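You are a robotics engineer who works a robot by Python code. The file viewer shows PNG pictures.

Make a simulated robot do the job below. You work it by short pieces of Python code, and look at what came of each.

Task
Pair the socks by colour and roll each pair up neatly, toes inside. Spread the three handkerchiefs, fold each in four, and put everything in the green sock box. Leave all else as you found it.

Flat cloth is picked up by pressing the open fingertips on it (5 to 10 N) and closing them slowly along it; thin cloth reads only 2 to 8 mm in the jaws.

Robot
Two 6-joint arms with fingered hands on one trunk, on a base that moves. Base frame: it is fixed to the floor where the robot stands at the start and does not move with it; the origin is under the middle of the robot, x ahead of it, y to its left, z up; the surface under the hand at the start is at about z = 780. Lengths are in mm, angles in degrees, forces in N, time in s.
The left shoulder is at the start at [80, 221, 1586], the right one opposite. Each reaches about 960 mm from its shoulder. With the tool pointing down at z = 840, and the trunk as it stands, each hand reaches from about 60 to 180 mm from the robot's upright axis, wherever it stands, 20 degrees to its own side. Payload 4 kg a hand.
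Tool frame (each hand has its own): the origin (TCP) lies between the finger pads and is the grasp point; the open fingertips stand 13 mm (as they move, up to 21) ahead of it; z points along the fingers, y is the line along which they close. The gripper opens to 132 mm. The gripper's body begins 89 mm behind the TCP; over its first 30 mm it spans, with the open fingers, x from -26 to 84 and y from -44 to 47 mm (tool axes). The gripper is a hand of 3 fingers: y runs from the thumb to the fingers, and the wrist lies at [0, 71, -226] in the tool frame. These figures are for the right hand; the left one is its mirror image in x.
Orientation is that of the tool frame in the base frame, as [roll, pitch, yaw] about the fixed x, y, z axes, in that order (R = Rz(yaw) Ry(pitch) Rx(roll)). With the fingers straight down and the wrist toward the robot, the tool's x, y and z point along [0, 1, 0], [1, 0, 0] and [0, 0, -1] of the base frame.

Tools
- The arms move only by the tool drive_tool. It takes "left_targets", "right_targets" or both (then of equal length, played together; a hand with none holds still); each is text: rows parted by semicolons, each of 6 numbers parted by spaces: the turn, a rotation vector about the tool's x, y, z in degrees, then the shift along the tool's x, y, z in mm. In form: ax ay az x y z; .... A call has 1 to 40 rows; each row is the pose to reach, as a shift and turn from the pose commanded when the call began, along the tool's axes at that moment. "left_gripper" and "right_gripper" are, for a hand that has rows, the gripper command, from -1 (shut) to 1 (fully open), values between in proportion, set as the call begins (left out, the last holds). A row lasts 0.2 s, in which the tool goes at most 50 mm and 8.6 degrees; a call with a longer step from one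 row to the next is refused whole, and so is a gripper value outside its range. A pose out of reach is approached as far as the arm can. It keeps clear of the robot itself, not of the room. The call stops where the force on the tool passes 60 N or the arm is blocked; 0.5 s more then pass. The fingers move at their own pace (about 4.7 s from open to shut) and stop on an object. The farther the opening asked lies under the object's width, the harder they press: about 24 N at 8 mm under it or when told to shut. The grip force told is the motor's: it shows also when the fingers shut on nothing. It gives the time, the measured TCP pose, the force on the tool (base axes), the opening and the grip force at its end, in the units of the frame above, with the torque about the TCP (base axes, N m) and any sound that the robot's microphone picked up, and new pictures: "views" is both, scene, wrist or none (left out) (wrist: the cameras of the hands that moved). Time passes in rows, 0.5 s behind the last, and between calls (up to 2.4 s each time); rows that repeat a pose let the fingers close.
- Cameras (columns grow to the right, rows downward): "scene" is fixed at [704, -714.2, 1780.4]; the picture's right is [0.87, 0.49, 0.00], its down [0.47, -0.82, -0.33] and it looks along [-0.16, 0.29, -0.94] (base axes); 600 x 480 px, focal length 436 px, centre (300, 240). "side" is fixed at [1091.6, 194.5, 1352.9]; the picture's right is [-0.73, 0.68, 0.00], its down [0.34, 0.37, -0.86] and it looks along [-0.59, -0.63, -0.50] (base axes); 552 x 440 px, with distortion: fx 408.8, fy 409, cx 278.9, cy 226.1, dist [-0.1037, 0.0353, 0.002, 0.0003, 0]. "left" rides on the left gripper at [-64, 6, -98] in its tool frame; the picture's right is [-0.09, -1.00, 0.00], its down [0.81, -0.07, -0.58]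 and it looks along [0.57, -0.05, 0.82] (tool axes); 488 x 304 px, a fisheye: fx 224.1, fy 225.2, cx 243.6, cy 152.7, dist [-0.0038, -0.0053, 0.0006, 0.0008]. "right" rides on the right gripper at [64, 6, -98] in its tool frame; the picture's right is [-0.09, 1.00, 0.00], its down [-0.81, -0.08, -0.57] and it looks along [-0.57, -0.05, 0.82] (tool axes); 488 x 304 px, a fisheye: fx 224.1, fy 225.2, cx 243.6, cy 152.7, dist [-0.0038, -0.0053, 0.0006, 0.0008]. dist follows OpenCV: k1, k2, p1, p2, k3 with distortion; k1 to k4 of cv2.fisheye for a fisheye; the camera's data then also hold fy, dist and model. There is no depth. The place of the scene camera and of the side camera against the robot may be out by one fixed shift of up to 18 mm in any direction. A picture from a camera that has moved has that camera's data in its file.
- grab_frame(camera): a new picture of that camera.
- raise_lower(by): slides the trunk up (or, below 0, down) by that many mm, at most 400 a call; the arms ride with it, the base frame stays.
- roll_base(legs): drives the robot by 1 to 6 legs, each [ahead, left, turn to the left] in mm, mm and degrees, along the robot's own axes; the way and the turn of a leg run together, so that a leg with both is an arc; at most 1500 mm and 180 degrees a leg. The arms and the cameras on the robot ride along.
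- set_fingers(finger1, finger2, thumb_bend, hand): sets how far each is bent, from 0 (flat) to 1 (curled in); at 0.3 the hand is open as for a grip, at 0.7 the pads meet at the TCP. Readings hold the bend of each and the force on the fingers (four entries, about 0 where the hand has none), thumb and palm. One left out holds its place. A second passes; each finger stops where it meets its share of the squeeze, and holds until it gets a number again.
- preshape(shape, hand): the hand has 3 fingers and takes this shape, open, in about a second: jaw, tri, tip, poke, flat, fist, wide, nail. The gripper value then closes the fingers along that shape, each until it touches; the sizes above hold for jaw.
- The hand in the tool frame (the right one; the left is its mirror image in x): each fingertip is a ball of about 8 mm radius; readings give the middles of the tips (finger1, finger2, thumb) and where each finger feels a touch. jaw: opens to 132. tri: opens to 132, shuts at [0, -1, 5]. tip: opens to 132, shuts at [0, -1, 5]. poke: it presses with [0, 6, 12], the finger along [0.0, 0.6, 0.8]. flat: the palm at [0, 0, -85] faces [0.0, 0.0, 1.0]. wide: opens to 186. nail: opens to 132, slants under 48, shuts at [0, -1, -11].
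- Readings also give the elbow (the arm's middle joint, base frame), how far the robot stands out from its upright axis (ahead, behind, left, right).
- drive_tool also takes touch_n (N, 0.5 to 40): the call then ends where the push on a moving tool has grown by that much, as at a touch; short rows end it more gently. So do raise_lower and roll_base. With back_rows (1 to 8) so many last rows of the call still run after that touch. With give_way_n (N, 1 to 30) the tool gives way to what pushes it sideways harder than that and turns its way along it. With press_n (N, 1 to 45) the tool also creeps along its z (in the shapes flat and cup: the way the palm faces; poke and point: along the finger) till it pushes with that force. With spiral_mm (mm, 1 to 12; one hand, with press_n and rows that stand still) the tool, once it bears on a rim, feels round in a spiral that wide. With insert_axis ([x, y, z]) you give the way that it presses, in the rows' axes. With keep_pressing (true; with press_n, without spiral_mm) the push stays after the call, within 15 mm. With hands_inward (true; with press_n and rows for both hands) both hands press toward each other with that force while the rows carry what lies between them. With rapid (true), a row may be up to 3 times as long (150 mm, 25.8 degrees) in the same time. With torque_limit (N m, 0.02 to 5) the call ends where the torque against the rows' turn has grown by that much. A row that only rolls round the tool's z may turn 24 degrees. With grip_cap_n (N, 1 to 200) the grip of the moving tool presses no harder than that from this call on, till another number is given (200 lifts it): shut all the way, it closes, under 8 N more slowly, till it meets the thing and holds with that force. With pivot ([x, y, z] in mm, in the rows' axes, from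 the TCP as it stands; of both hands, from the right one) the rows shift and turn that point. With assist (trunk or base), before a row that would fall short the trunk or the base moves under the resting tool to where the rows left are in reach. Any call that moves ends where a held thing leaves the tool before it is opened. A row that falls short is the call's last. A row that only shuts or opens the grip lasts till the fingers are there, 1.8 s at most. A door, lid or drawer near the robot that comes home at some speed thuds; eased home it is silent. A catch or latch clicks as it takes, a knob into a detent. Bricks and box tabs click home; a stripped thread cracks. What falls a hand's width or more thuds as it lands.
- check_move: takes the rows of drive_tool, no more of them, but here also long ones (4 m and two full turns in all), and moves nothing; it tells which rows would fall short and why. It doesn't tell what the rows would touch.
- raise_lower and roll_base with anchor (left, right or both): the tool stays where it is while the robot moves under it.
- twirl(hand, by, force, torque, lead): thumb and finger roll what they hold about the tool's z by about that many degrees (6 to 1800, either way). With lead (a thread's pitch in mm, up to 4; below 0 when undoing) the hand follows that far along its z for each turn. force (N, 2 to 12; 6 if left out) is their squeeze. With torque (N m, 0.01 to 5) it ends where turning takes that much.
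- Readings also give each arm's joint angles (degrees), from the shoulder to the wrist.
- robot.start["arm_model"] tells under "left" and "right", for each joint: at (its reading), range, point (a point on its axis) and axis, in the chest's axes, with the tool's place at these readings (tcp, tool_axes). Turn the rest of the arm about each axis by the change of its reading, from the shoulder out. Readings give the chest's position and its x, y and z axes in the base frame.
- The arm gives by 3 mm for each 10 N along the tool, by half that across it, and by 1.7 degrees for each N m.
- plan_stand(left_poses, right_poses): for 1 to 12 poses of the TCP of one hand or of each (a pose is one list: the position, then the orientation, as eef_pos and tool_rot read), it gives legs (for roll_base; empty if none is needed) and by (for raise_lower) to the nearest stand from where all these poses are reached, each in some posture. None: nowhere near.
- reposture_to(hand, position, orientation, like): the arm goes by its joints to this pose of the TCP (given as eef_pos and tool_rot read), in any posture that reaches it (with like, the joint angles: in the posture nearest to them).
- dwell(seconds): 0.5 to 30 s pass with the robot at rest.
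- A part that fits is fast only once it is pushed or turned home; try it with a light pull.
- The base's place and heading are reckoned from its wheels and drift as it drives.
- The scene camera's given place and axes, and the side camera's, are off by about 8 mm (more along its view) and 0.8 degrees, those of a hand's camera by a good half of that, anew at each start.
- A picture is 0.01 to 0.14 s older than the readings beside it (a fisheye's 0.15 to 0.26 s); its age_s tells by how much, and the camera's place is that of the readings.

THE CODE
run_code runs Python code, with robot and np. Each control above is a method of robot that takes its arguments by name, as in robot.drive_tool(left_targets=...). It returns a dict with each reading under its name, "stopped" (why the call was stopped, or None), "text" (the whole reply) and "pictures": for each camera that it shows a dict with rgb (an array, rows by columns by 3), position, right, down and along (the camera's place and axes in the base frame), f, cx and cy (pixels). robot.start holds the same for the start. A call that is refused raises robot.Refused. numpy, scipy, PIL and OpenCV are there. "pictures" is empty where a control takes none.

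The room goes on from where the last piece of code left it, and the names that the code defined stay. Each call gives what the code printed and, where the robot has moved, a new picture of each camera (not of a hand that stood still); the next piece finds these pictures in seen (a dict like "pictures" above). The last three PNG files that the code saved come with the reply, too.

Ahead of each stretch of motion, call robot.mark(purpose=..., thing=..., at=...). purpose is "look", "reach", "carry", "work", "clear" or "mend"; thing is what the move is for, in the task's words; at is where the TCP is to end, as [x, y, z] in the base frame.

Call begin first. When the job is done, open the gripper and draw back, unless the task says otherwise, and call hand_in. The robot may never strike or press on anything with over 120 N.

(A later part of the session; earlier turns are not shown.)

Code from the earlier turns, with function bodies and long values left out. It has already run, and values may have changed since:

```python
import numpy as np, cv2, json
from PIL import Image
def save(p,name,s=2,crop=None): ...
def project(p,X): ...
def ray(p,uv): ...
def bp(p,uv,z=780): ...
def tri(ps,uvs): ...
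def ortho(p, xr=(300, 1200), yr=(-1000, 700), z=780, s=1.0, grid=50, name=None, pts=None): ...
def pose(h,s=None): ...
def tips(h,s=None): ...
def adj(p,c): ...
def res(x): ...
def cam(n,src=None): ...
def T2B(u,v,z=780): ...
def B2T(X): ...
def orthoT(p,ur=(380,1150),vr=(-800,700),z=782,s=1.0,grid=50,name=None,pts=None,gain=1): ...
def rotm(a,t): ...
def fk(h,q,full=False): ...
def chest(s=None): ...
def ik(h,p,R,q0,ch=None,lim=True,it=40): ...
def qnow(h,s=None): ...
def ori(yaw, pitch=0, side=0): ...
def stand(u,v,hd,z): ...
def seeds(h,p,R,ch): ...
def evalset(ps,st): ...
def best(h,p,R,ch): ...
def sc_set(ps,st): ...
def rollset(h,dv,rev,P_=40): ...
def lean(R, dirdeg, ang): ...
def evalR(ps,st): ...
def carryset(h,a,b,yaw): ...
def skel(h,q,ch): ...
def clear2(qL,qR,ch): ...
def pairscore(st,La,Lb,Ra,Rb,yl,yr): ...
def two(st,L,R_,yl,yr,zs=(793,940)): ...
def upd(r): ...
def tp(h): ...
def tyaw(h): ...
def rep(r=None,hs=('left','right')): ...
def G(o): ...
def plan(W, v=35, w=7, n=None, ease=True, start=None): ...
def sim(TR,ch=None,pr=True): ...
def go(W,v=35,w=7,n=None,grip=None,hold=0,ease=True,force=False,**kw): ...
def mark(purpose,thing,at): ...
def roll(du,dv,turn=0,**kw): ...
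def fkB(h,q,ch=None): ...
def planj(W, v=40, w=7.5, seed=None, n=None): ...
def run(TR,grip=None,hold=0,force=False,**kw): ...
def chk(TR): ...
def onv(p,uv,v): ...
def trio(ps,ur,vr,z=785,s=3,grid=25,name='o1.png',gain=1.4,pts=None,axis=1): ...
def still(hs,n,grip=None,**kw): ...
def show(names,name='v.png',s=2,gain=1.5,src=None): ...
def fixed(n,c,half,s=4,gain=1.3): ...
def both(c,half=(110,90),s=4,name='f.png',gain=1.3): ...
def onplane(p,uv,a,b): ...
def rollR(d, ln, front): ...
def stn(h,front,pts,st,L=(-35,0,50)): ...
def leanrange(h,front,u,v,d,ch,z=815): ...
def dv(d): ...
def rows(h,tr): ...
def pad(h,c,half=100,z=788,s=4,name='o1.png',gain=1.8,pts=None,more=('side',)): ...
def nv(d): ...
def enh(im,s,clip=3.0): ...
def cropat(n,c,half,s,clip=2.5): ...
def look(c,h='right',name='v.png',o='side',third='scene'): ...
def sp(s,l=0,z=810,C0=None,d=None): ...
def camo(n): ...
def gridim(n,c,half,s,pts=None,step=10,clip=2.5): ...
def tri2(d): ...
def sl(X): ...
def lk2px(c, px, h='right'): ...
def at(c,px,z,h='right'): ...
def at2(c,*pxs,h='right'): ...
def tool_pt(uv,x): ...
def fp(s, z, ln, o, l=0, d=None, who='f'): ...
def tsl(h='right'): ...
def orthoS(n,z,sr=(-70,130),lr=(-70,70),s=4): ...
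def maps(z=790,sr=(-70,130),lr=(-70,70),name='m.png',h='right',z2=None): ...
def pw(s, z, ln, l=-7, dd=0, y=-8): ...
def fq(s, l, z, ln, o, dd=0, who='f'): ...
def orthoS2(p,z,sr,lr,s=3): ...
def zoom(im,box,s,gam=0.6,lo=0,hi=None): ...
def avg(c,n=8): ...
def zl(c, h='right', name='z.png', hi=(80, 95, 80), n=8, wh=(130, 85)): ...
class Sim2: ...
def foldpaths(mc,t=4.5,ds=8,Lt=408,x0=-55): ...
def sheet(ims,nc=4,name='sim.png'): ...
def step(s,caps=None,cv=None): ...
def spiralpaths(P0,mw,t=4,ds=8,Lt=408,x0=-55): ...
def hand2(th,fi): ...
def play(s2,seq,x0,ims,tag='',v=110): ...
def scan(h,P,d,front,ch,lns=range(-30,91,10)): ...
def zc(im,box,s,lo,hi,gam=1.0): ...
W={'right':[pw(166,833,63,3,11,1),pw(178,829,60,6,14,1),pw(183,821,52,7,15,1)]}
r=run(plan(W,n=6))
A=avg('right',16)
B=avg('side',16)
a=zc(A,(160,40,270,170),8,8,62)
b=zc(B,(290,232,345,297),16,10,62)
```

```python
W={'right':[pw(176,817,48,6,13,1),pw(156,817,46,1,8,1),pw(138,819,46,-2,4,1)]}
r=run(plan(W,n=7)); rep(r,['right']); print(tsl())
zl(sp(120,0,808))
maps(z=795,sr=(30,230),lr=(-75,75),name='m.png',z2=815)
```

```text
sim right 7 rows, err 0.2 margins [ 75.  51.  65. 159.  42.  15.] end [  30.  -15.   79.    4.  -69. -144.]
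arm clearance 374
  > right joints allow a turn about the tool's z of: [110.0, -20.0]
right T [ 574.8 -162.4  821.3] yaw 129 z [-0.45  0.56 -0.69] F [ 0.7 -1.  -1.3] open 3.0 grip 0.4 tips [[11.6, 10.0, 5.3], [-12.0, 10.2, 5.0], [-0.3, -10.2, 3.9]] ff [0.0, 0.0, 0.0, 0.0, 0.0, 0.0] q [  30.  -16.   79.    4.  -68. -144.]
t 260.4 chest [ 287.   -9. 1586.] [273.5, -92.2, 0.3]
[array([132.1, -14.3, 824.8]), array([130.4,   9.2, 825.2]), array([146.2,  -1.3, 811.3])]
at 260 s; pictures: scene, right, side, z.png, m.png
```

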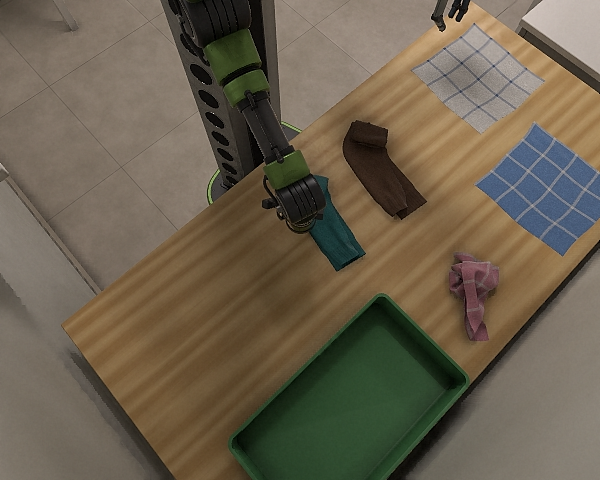

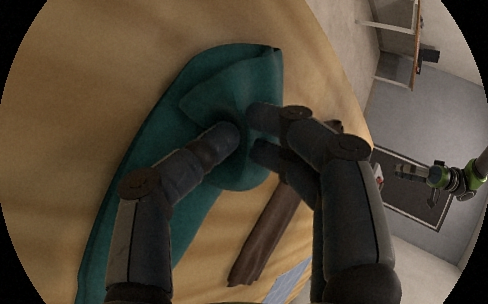

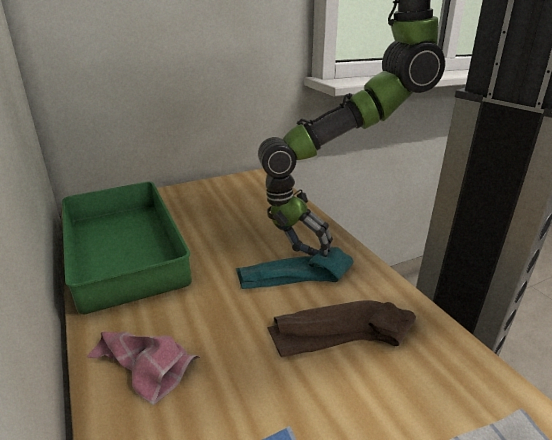

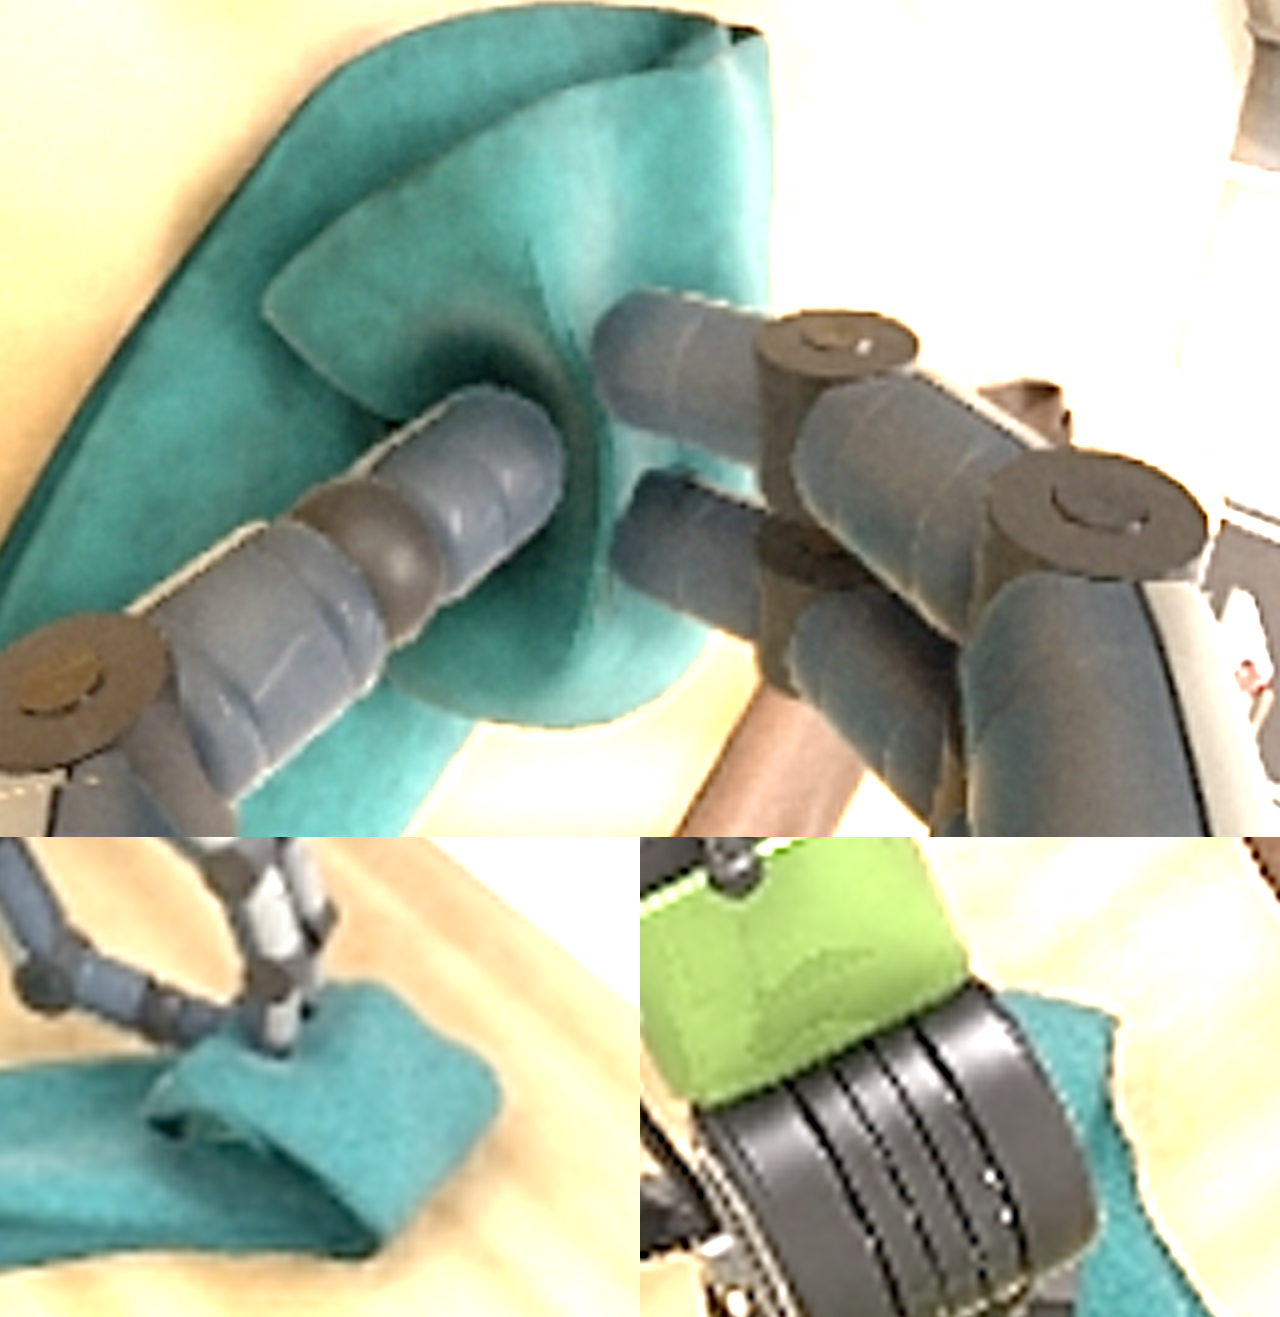

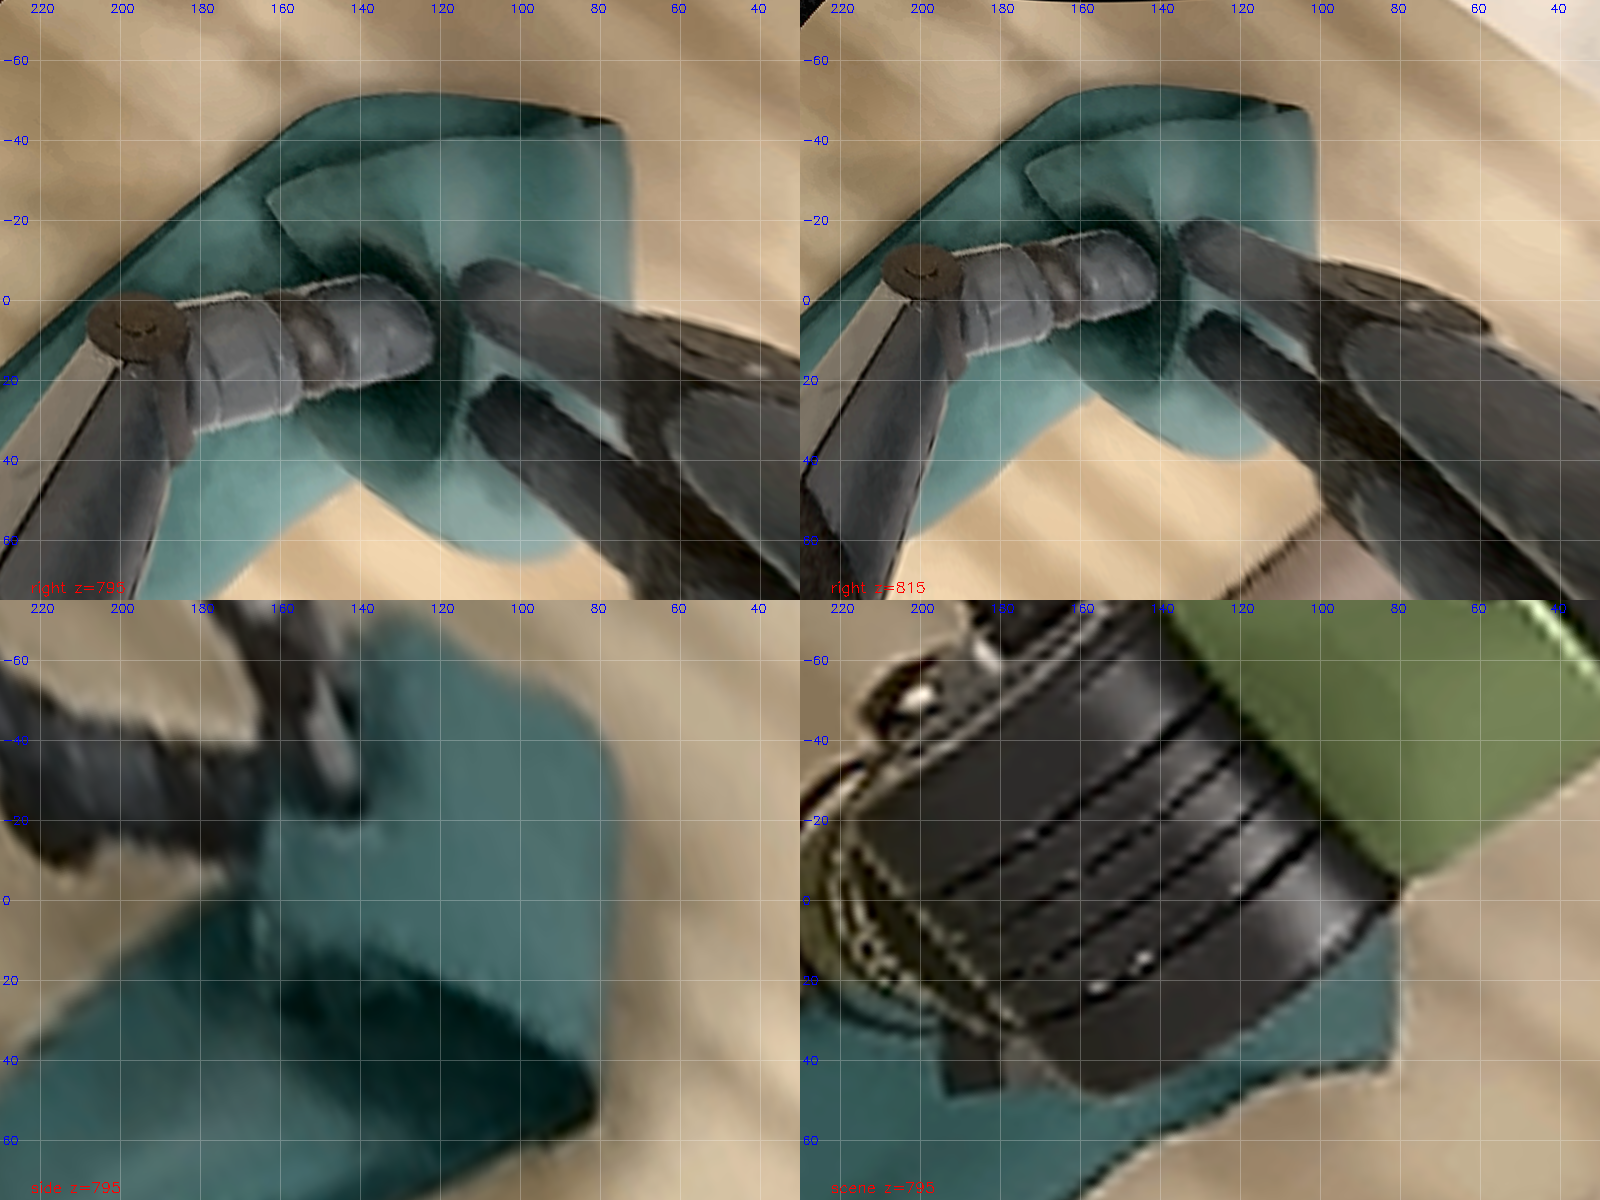

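```python
mark('mend','teal socks',sp(92,-5,850))
r=still(['right'],2,grip={'right':2.5}); rep(r,['right'])
W={'right':[pw(144,832,58,-2,4,1),pw(134,850,74,-3,2,1),pw(112,854,78,-4,0,1),pw(93,851,78,-5,0,1)]}
r=run(plan(W,n=10)); rep(r,['right']); print(tsl())
zl(sp(85,-5,820))
maps(z=795,sr=(-10,190),lr=(-75,75),name='m.png',z2=812)
```

```text
> right joints allow a turn about the tool's z of: [110.0, -20.0]
right T [ 574.9 -162.6  821.3] yaw 129 z [-0.45  0.56 -0.69] F [ 0.5 -0.8 -1.4] open 3.6 grip 24.0 tips [[11.9, 6.8, 3.6], [-11.9, 7.2, 3.8], [-0.2, -7.5, 2.3]] ff [0.0, 0.1, 0.0, 0.0, 0.0, 0.0] q [  30.  -16.   79.    4.  -68. -144.]
t 261.2 chest [ 287.   -9. 1586.] [273.5, -92.2, 0.3]
sim right 10 rows, err 0.2 margins [ 66.  52.  51. 145.  29.  15.] end [  39.   -3.   55.   19.  -85. -155.]
arm clearance 376
  > right joints allow a turn about the tool's z of: [60.0, -10.0]
right T [ 546.9 -127.3  850.9] yaw 126 z [-0.56  0.8  -0.21] F [ 1.2 -1.3 -1.9] open 3.6 grip 24.3 tips [[11.9, 6.8, 3.6], [-11.9, 7.2, 3.8], [-0.2, -7.5, 2.3]] ff [0.1, 0.0, 0.0, 0.1, 0.0, 0.1] q [  39.   -4.   56.   20.  -85. -155.]
t 263.7 chest [ 288.   -9. 1586.] [273.5, -92.2, 0.3]
[array([ 92.2, -16.6, 856.8]), array([ 92. ,   7.2, 857.2]), array([ 96.5,  -4.5, 843.1])]
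at 265 s; pictures: scene, right, side, z.png, m.png
```

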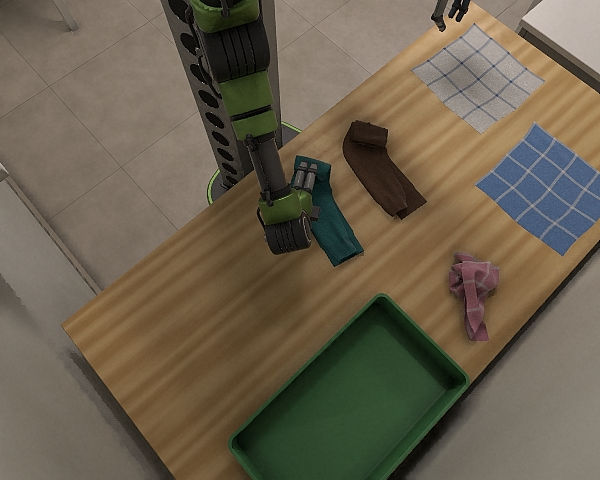

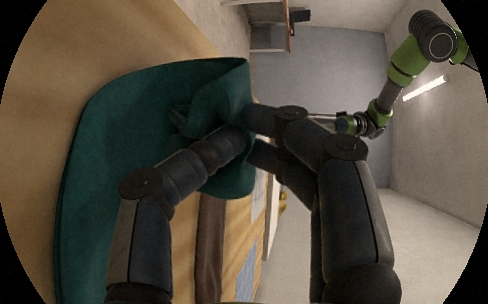

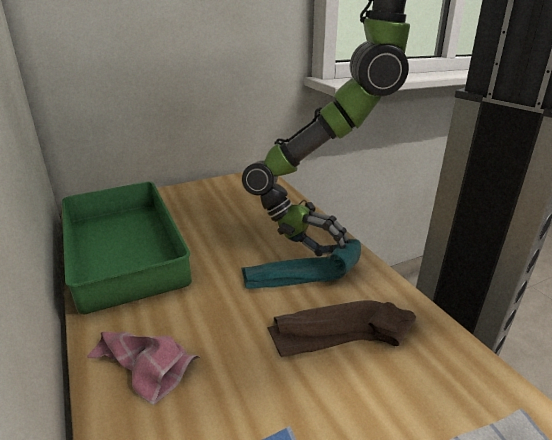

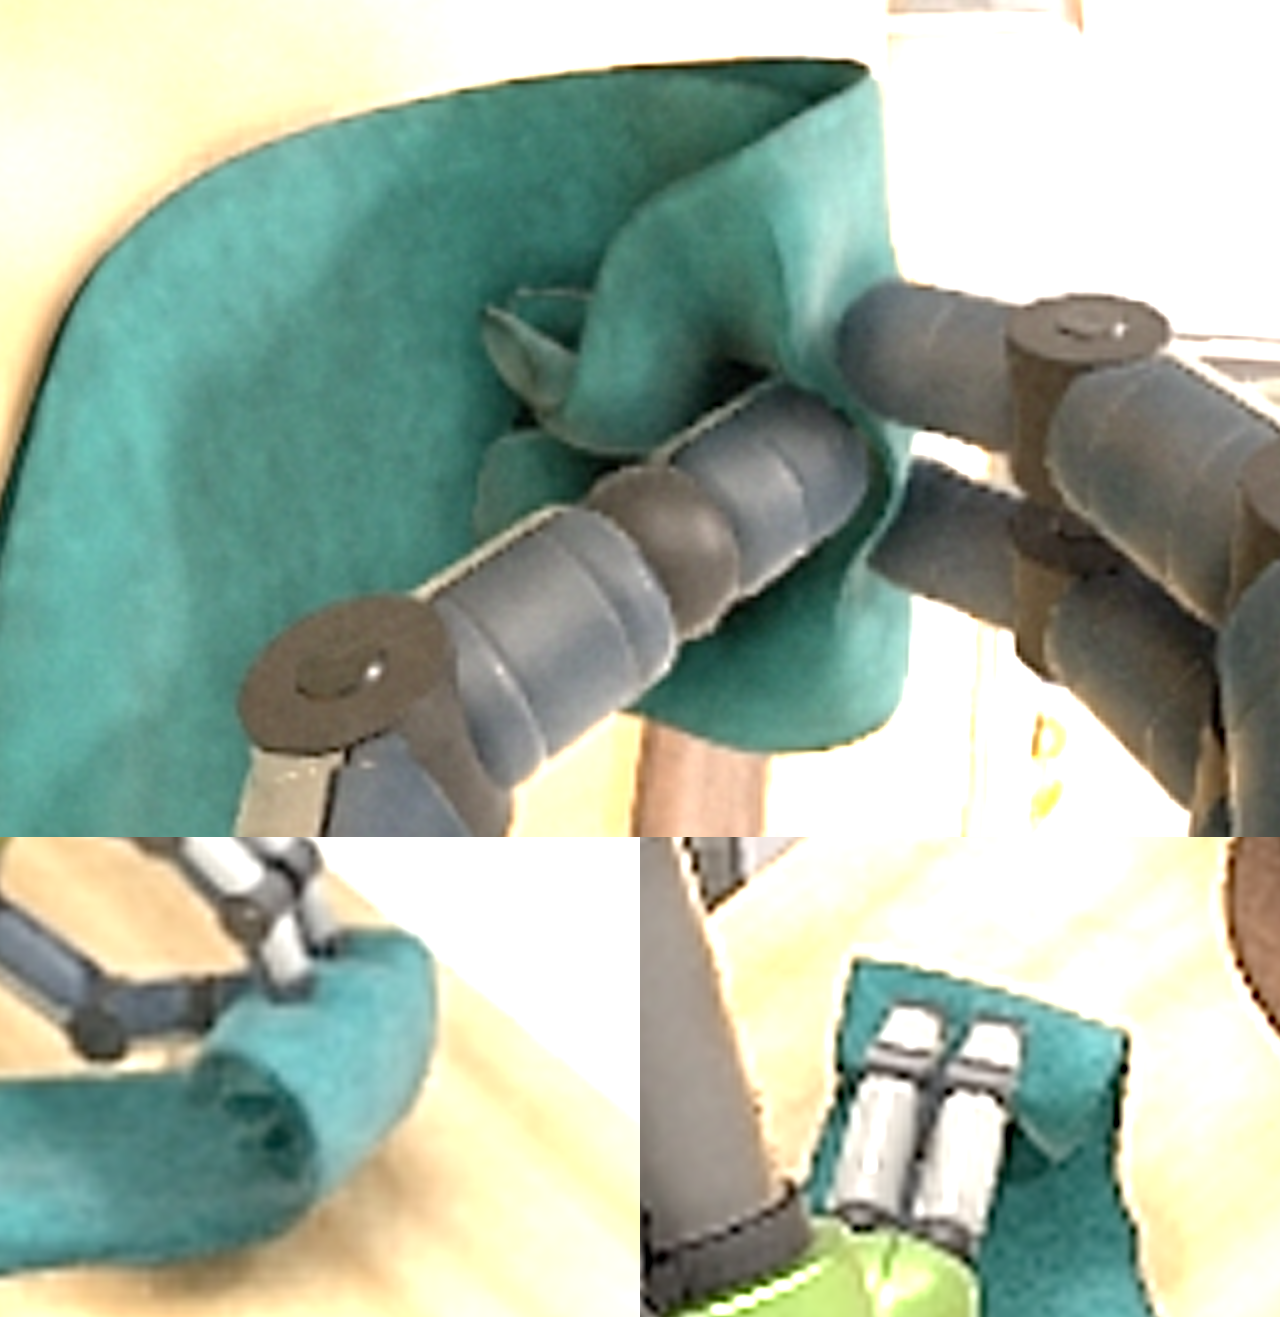

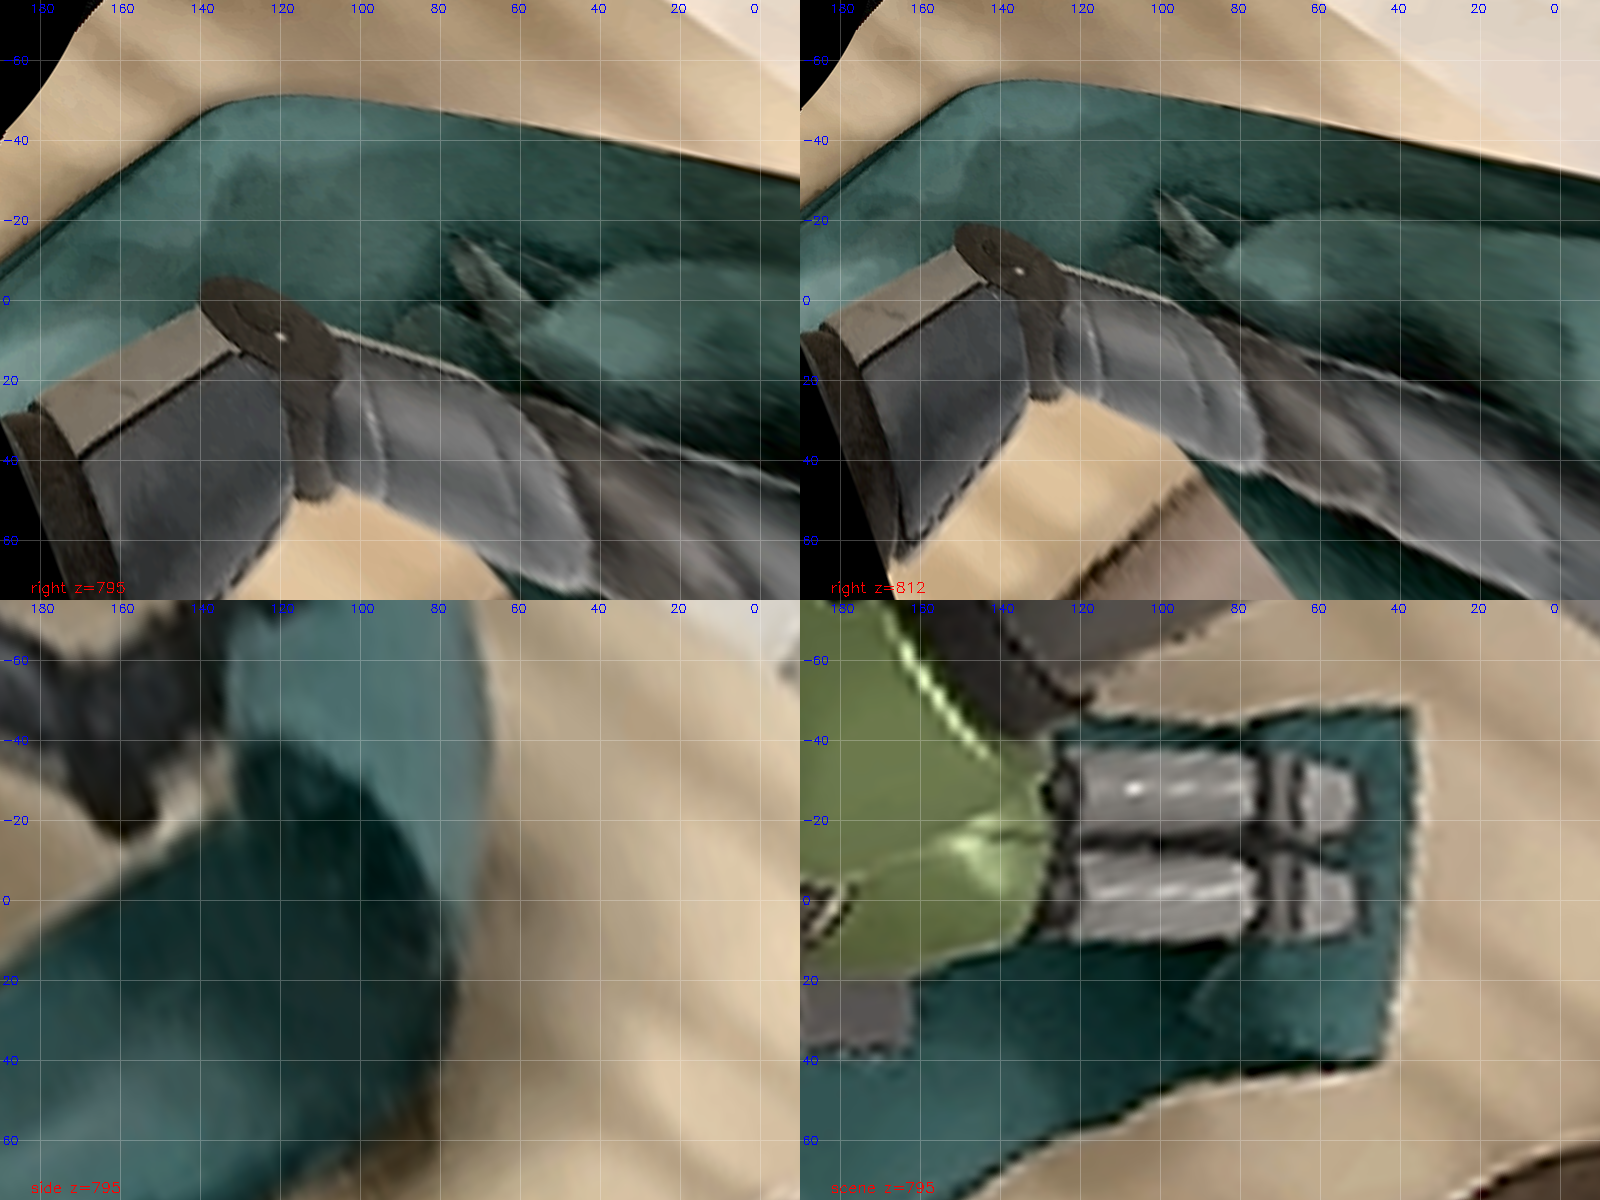

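```python
mark('work','teal socks',sp(135,-2,825))
W={'right':[pw(98,843,76,-5,0,1),pw(116,836,68,-3,3,1),pw(134,826,56,-1,6,1)]}
r=run(plan(W,n=7)); rep(r,['right']); print(tsl())
zl(sp(110,-3,810))
maps(z=795,sr=(10,210),lr=(-75,75),name='m.png',z2=815)
A=avg('right',16); B=avg('side',16)
a=zc(A,(160,40,270,170),8,8,62); b=zc(B,(302,230,357,295),16,10,62)
Image.fromarray(np.hstack([a,b])).save('z2.png')
```

```text
sim right 7 rows, err 0.2 margins [ 68.  56.  52. 145.  32.  17.] end [  33.  -10.   71.    9.  -75. -151.]
arm clearance 392
  > right joints allow a turn about the tool's z of: [90.0, -10.0]
right T [ 574.4 -158.4  828. ] yaw 131 z [-0.55  0.62 -0.56] F [ 0.6 -0.7 -1.9] open 3.6 grip 24.8 tips [[11.9, 6.8, 3.6], [-11.9, 7.2, 3.8], [-0.2, -7.5, 2.3]] ff [0.0, 0.1, 0.0, 0.0, 0.1, 0.0] q [  33.  -10.   71.    9.  -75. -151.]
t 267.0 chest [ 288.   -9. 1586.] [273.5, -92.2, 0.3]
[array([133. , -12.6, 831.7]), array([130. ,  11. , 831.8]), array([1.407e+02, 3.000e-01, 8.205e+02])]
at 267 s; pictures: scene, right, side, z.png, m.png, z2.png
```

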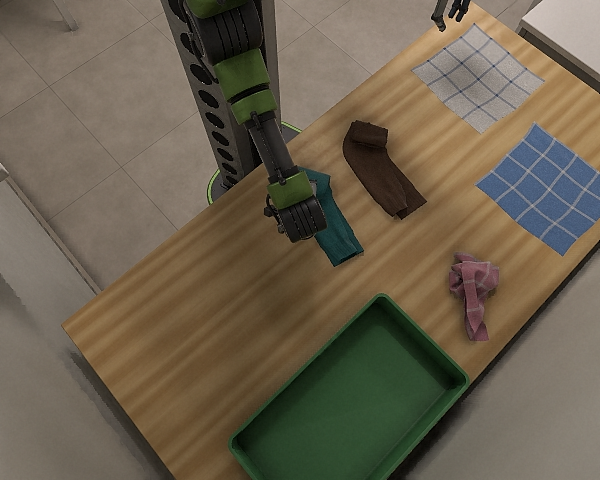

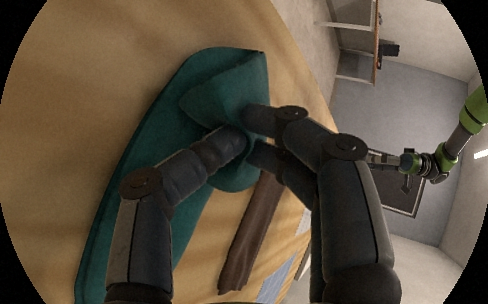

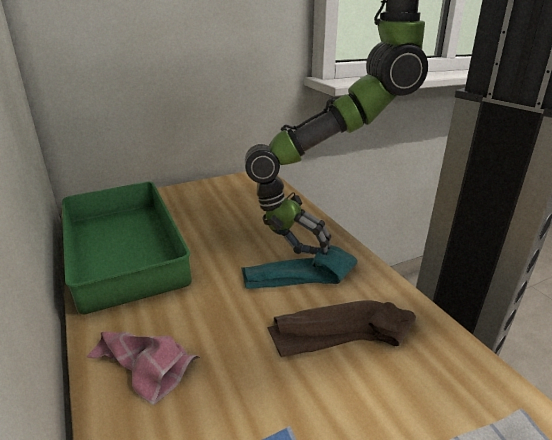

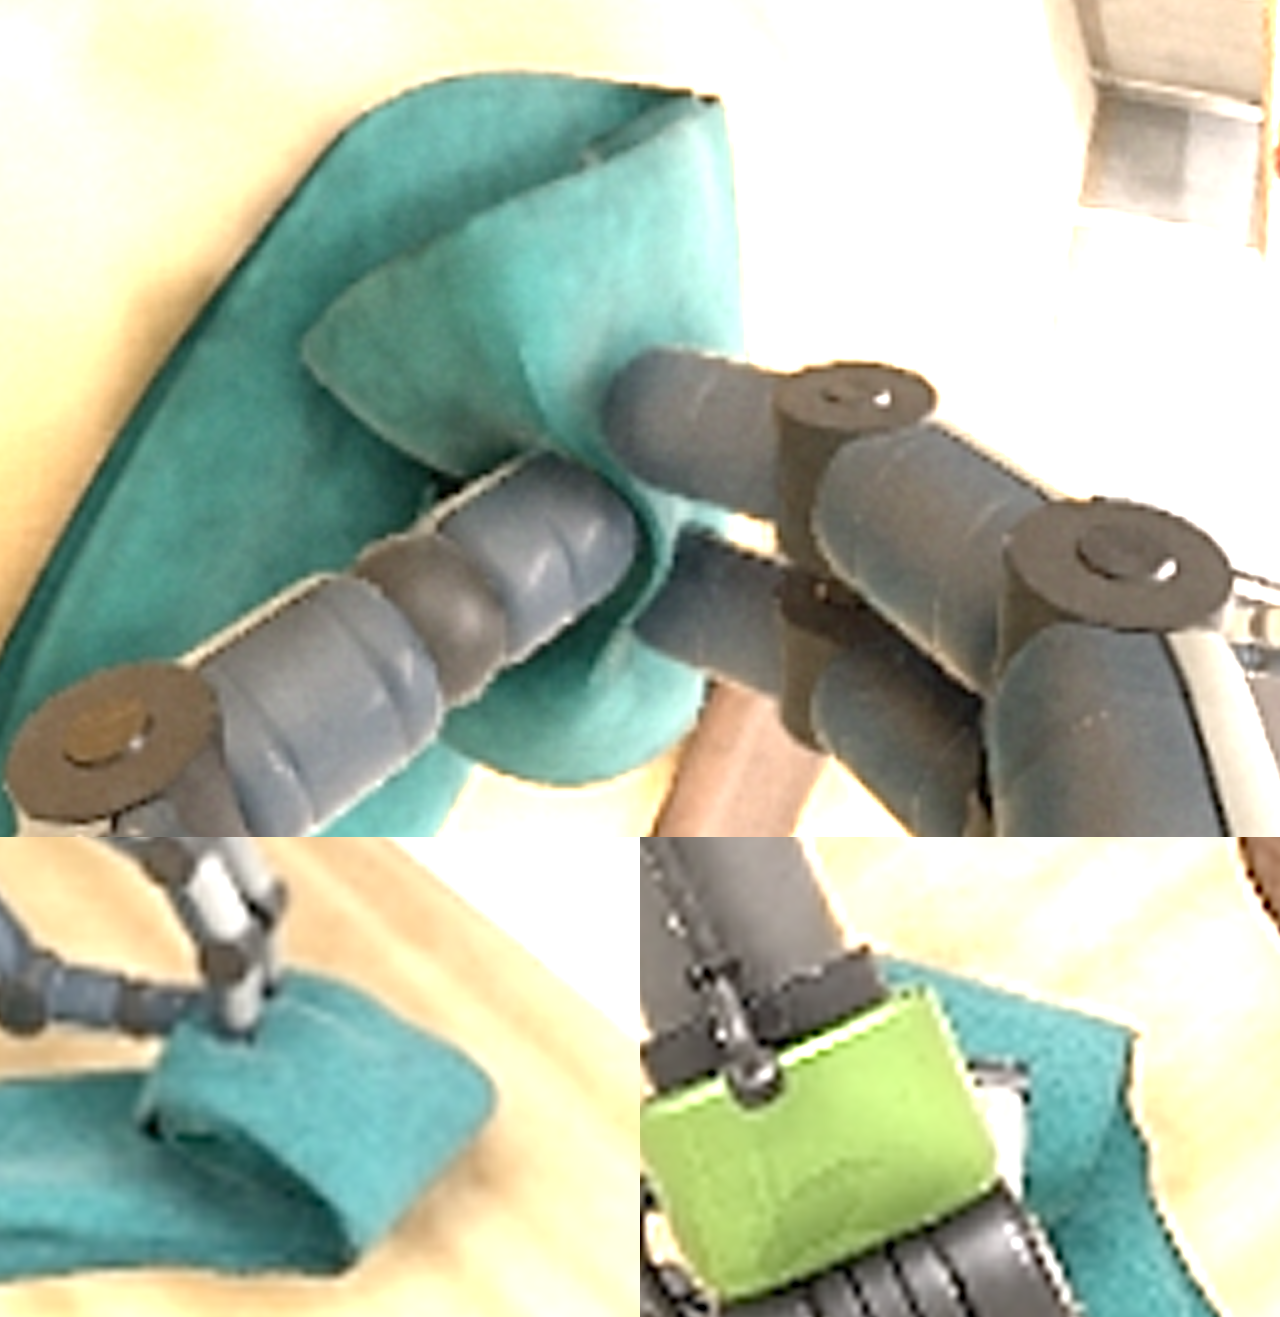

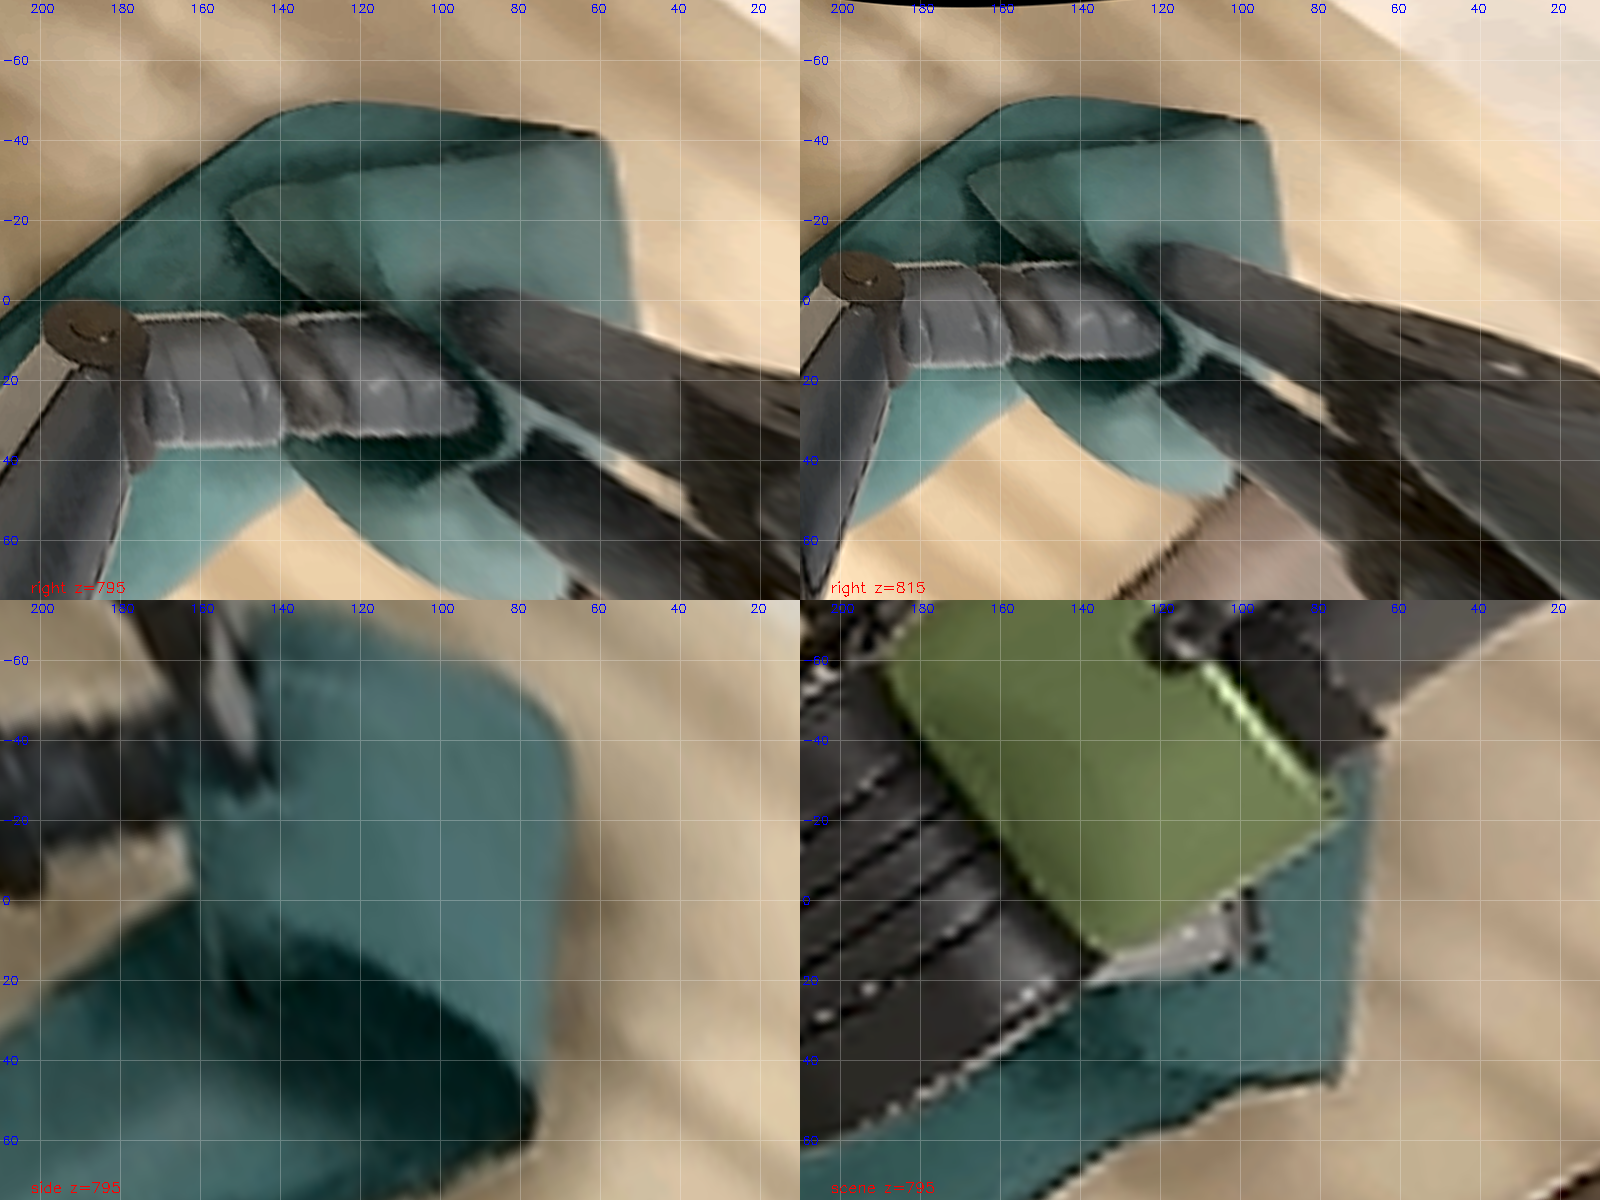

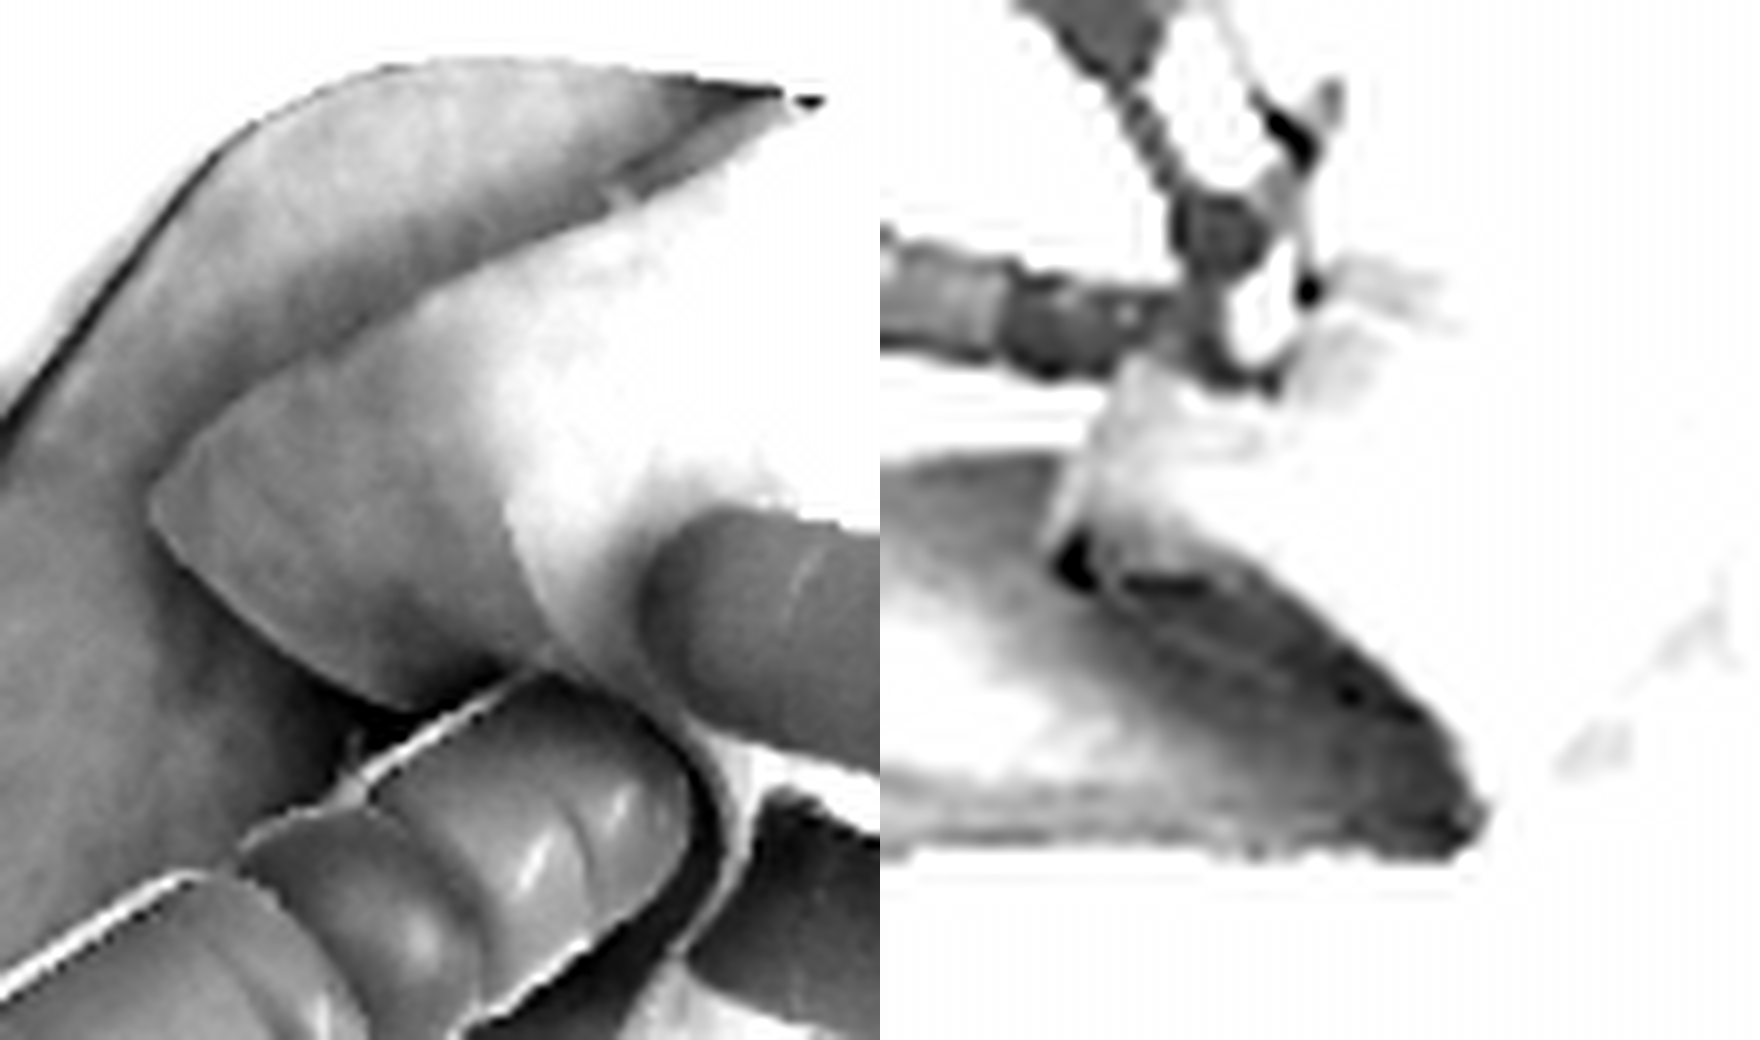

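```python
rep()
print(tsl())
zl(sp(120,0,810),'right','z.png')
a=avg('scene',6); b=avg('side',6)
Image.fromarray(np.hstack([cv2.resize(a,(900,720)),cv2.resize(b,(903,720))]).clip(0,255).astype(np.uint8)).save('all.png')
```

```text
left T [499.7 399.8 901.8] yaw 90 z [ 0.2   0.08 -0.98] F [-0.2  0.  -0.6] open 31.7 grip 0.1 tips [[-11.9, 23.0, 5.5], [12.2, 22.8, 5.2], [0.1, -24.3, 4.5]] ff [0.1, 0.1, 0.0, 0.0, 0.0, 0.1] q [  39.  -15.   97.   28. -106.   32.]
right T [ 574.4 -158.4  828. ] yaw 131 z [-0.55  0.62 -0.56] F [ 0.6 -0.7 -1.9] open 3.6 grip 24.8 tips [[11.9, 6.8, 3.6], [-11.9, 7.2, 3.8], [-0.2, -7.5, 2.3]] ff [0.0, 0.1, 0.0, 0.0, 0.1, 0.0] q [  33.  -10.   71.    9.  -75. -151.]
t 267.0 chest [ 288.   -9. 1586.] [273.5, -92.2, 0.3]
[array([133. , -12.6, 831.7]), array([130. ,  11. , 831.8]), array([1.407e+02, 3.000e-01, 8.205e+02])]
at 267 s; pictures: z.png, all.png
```

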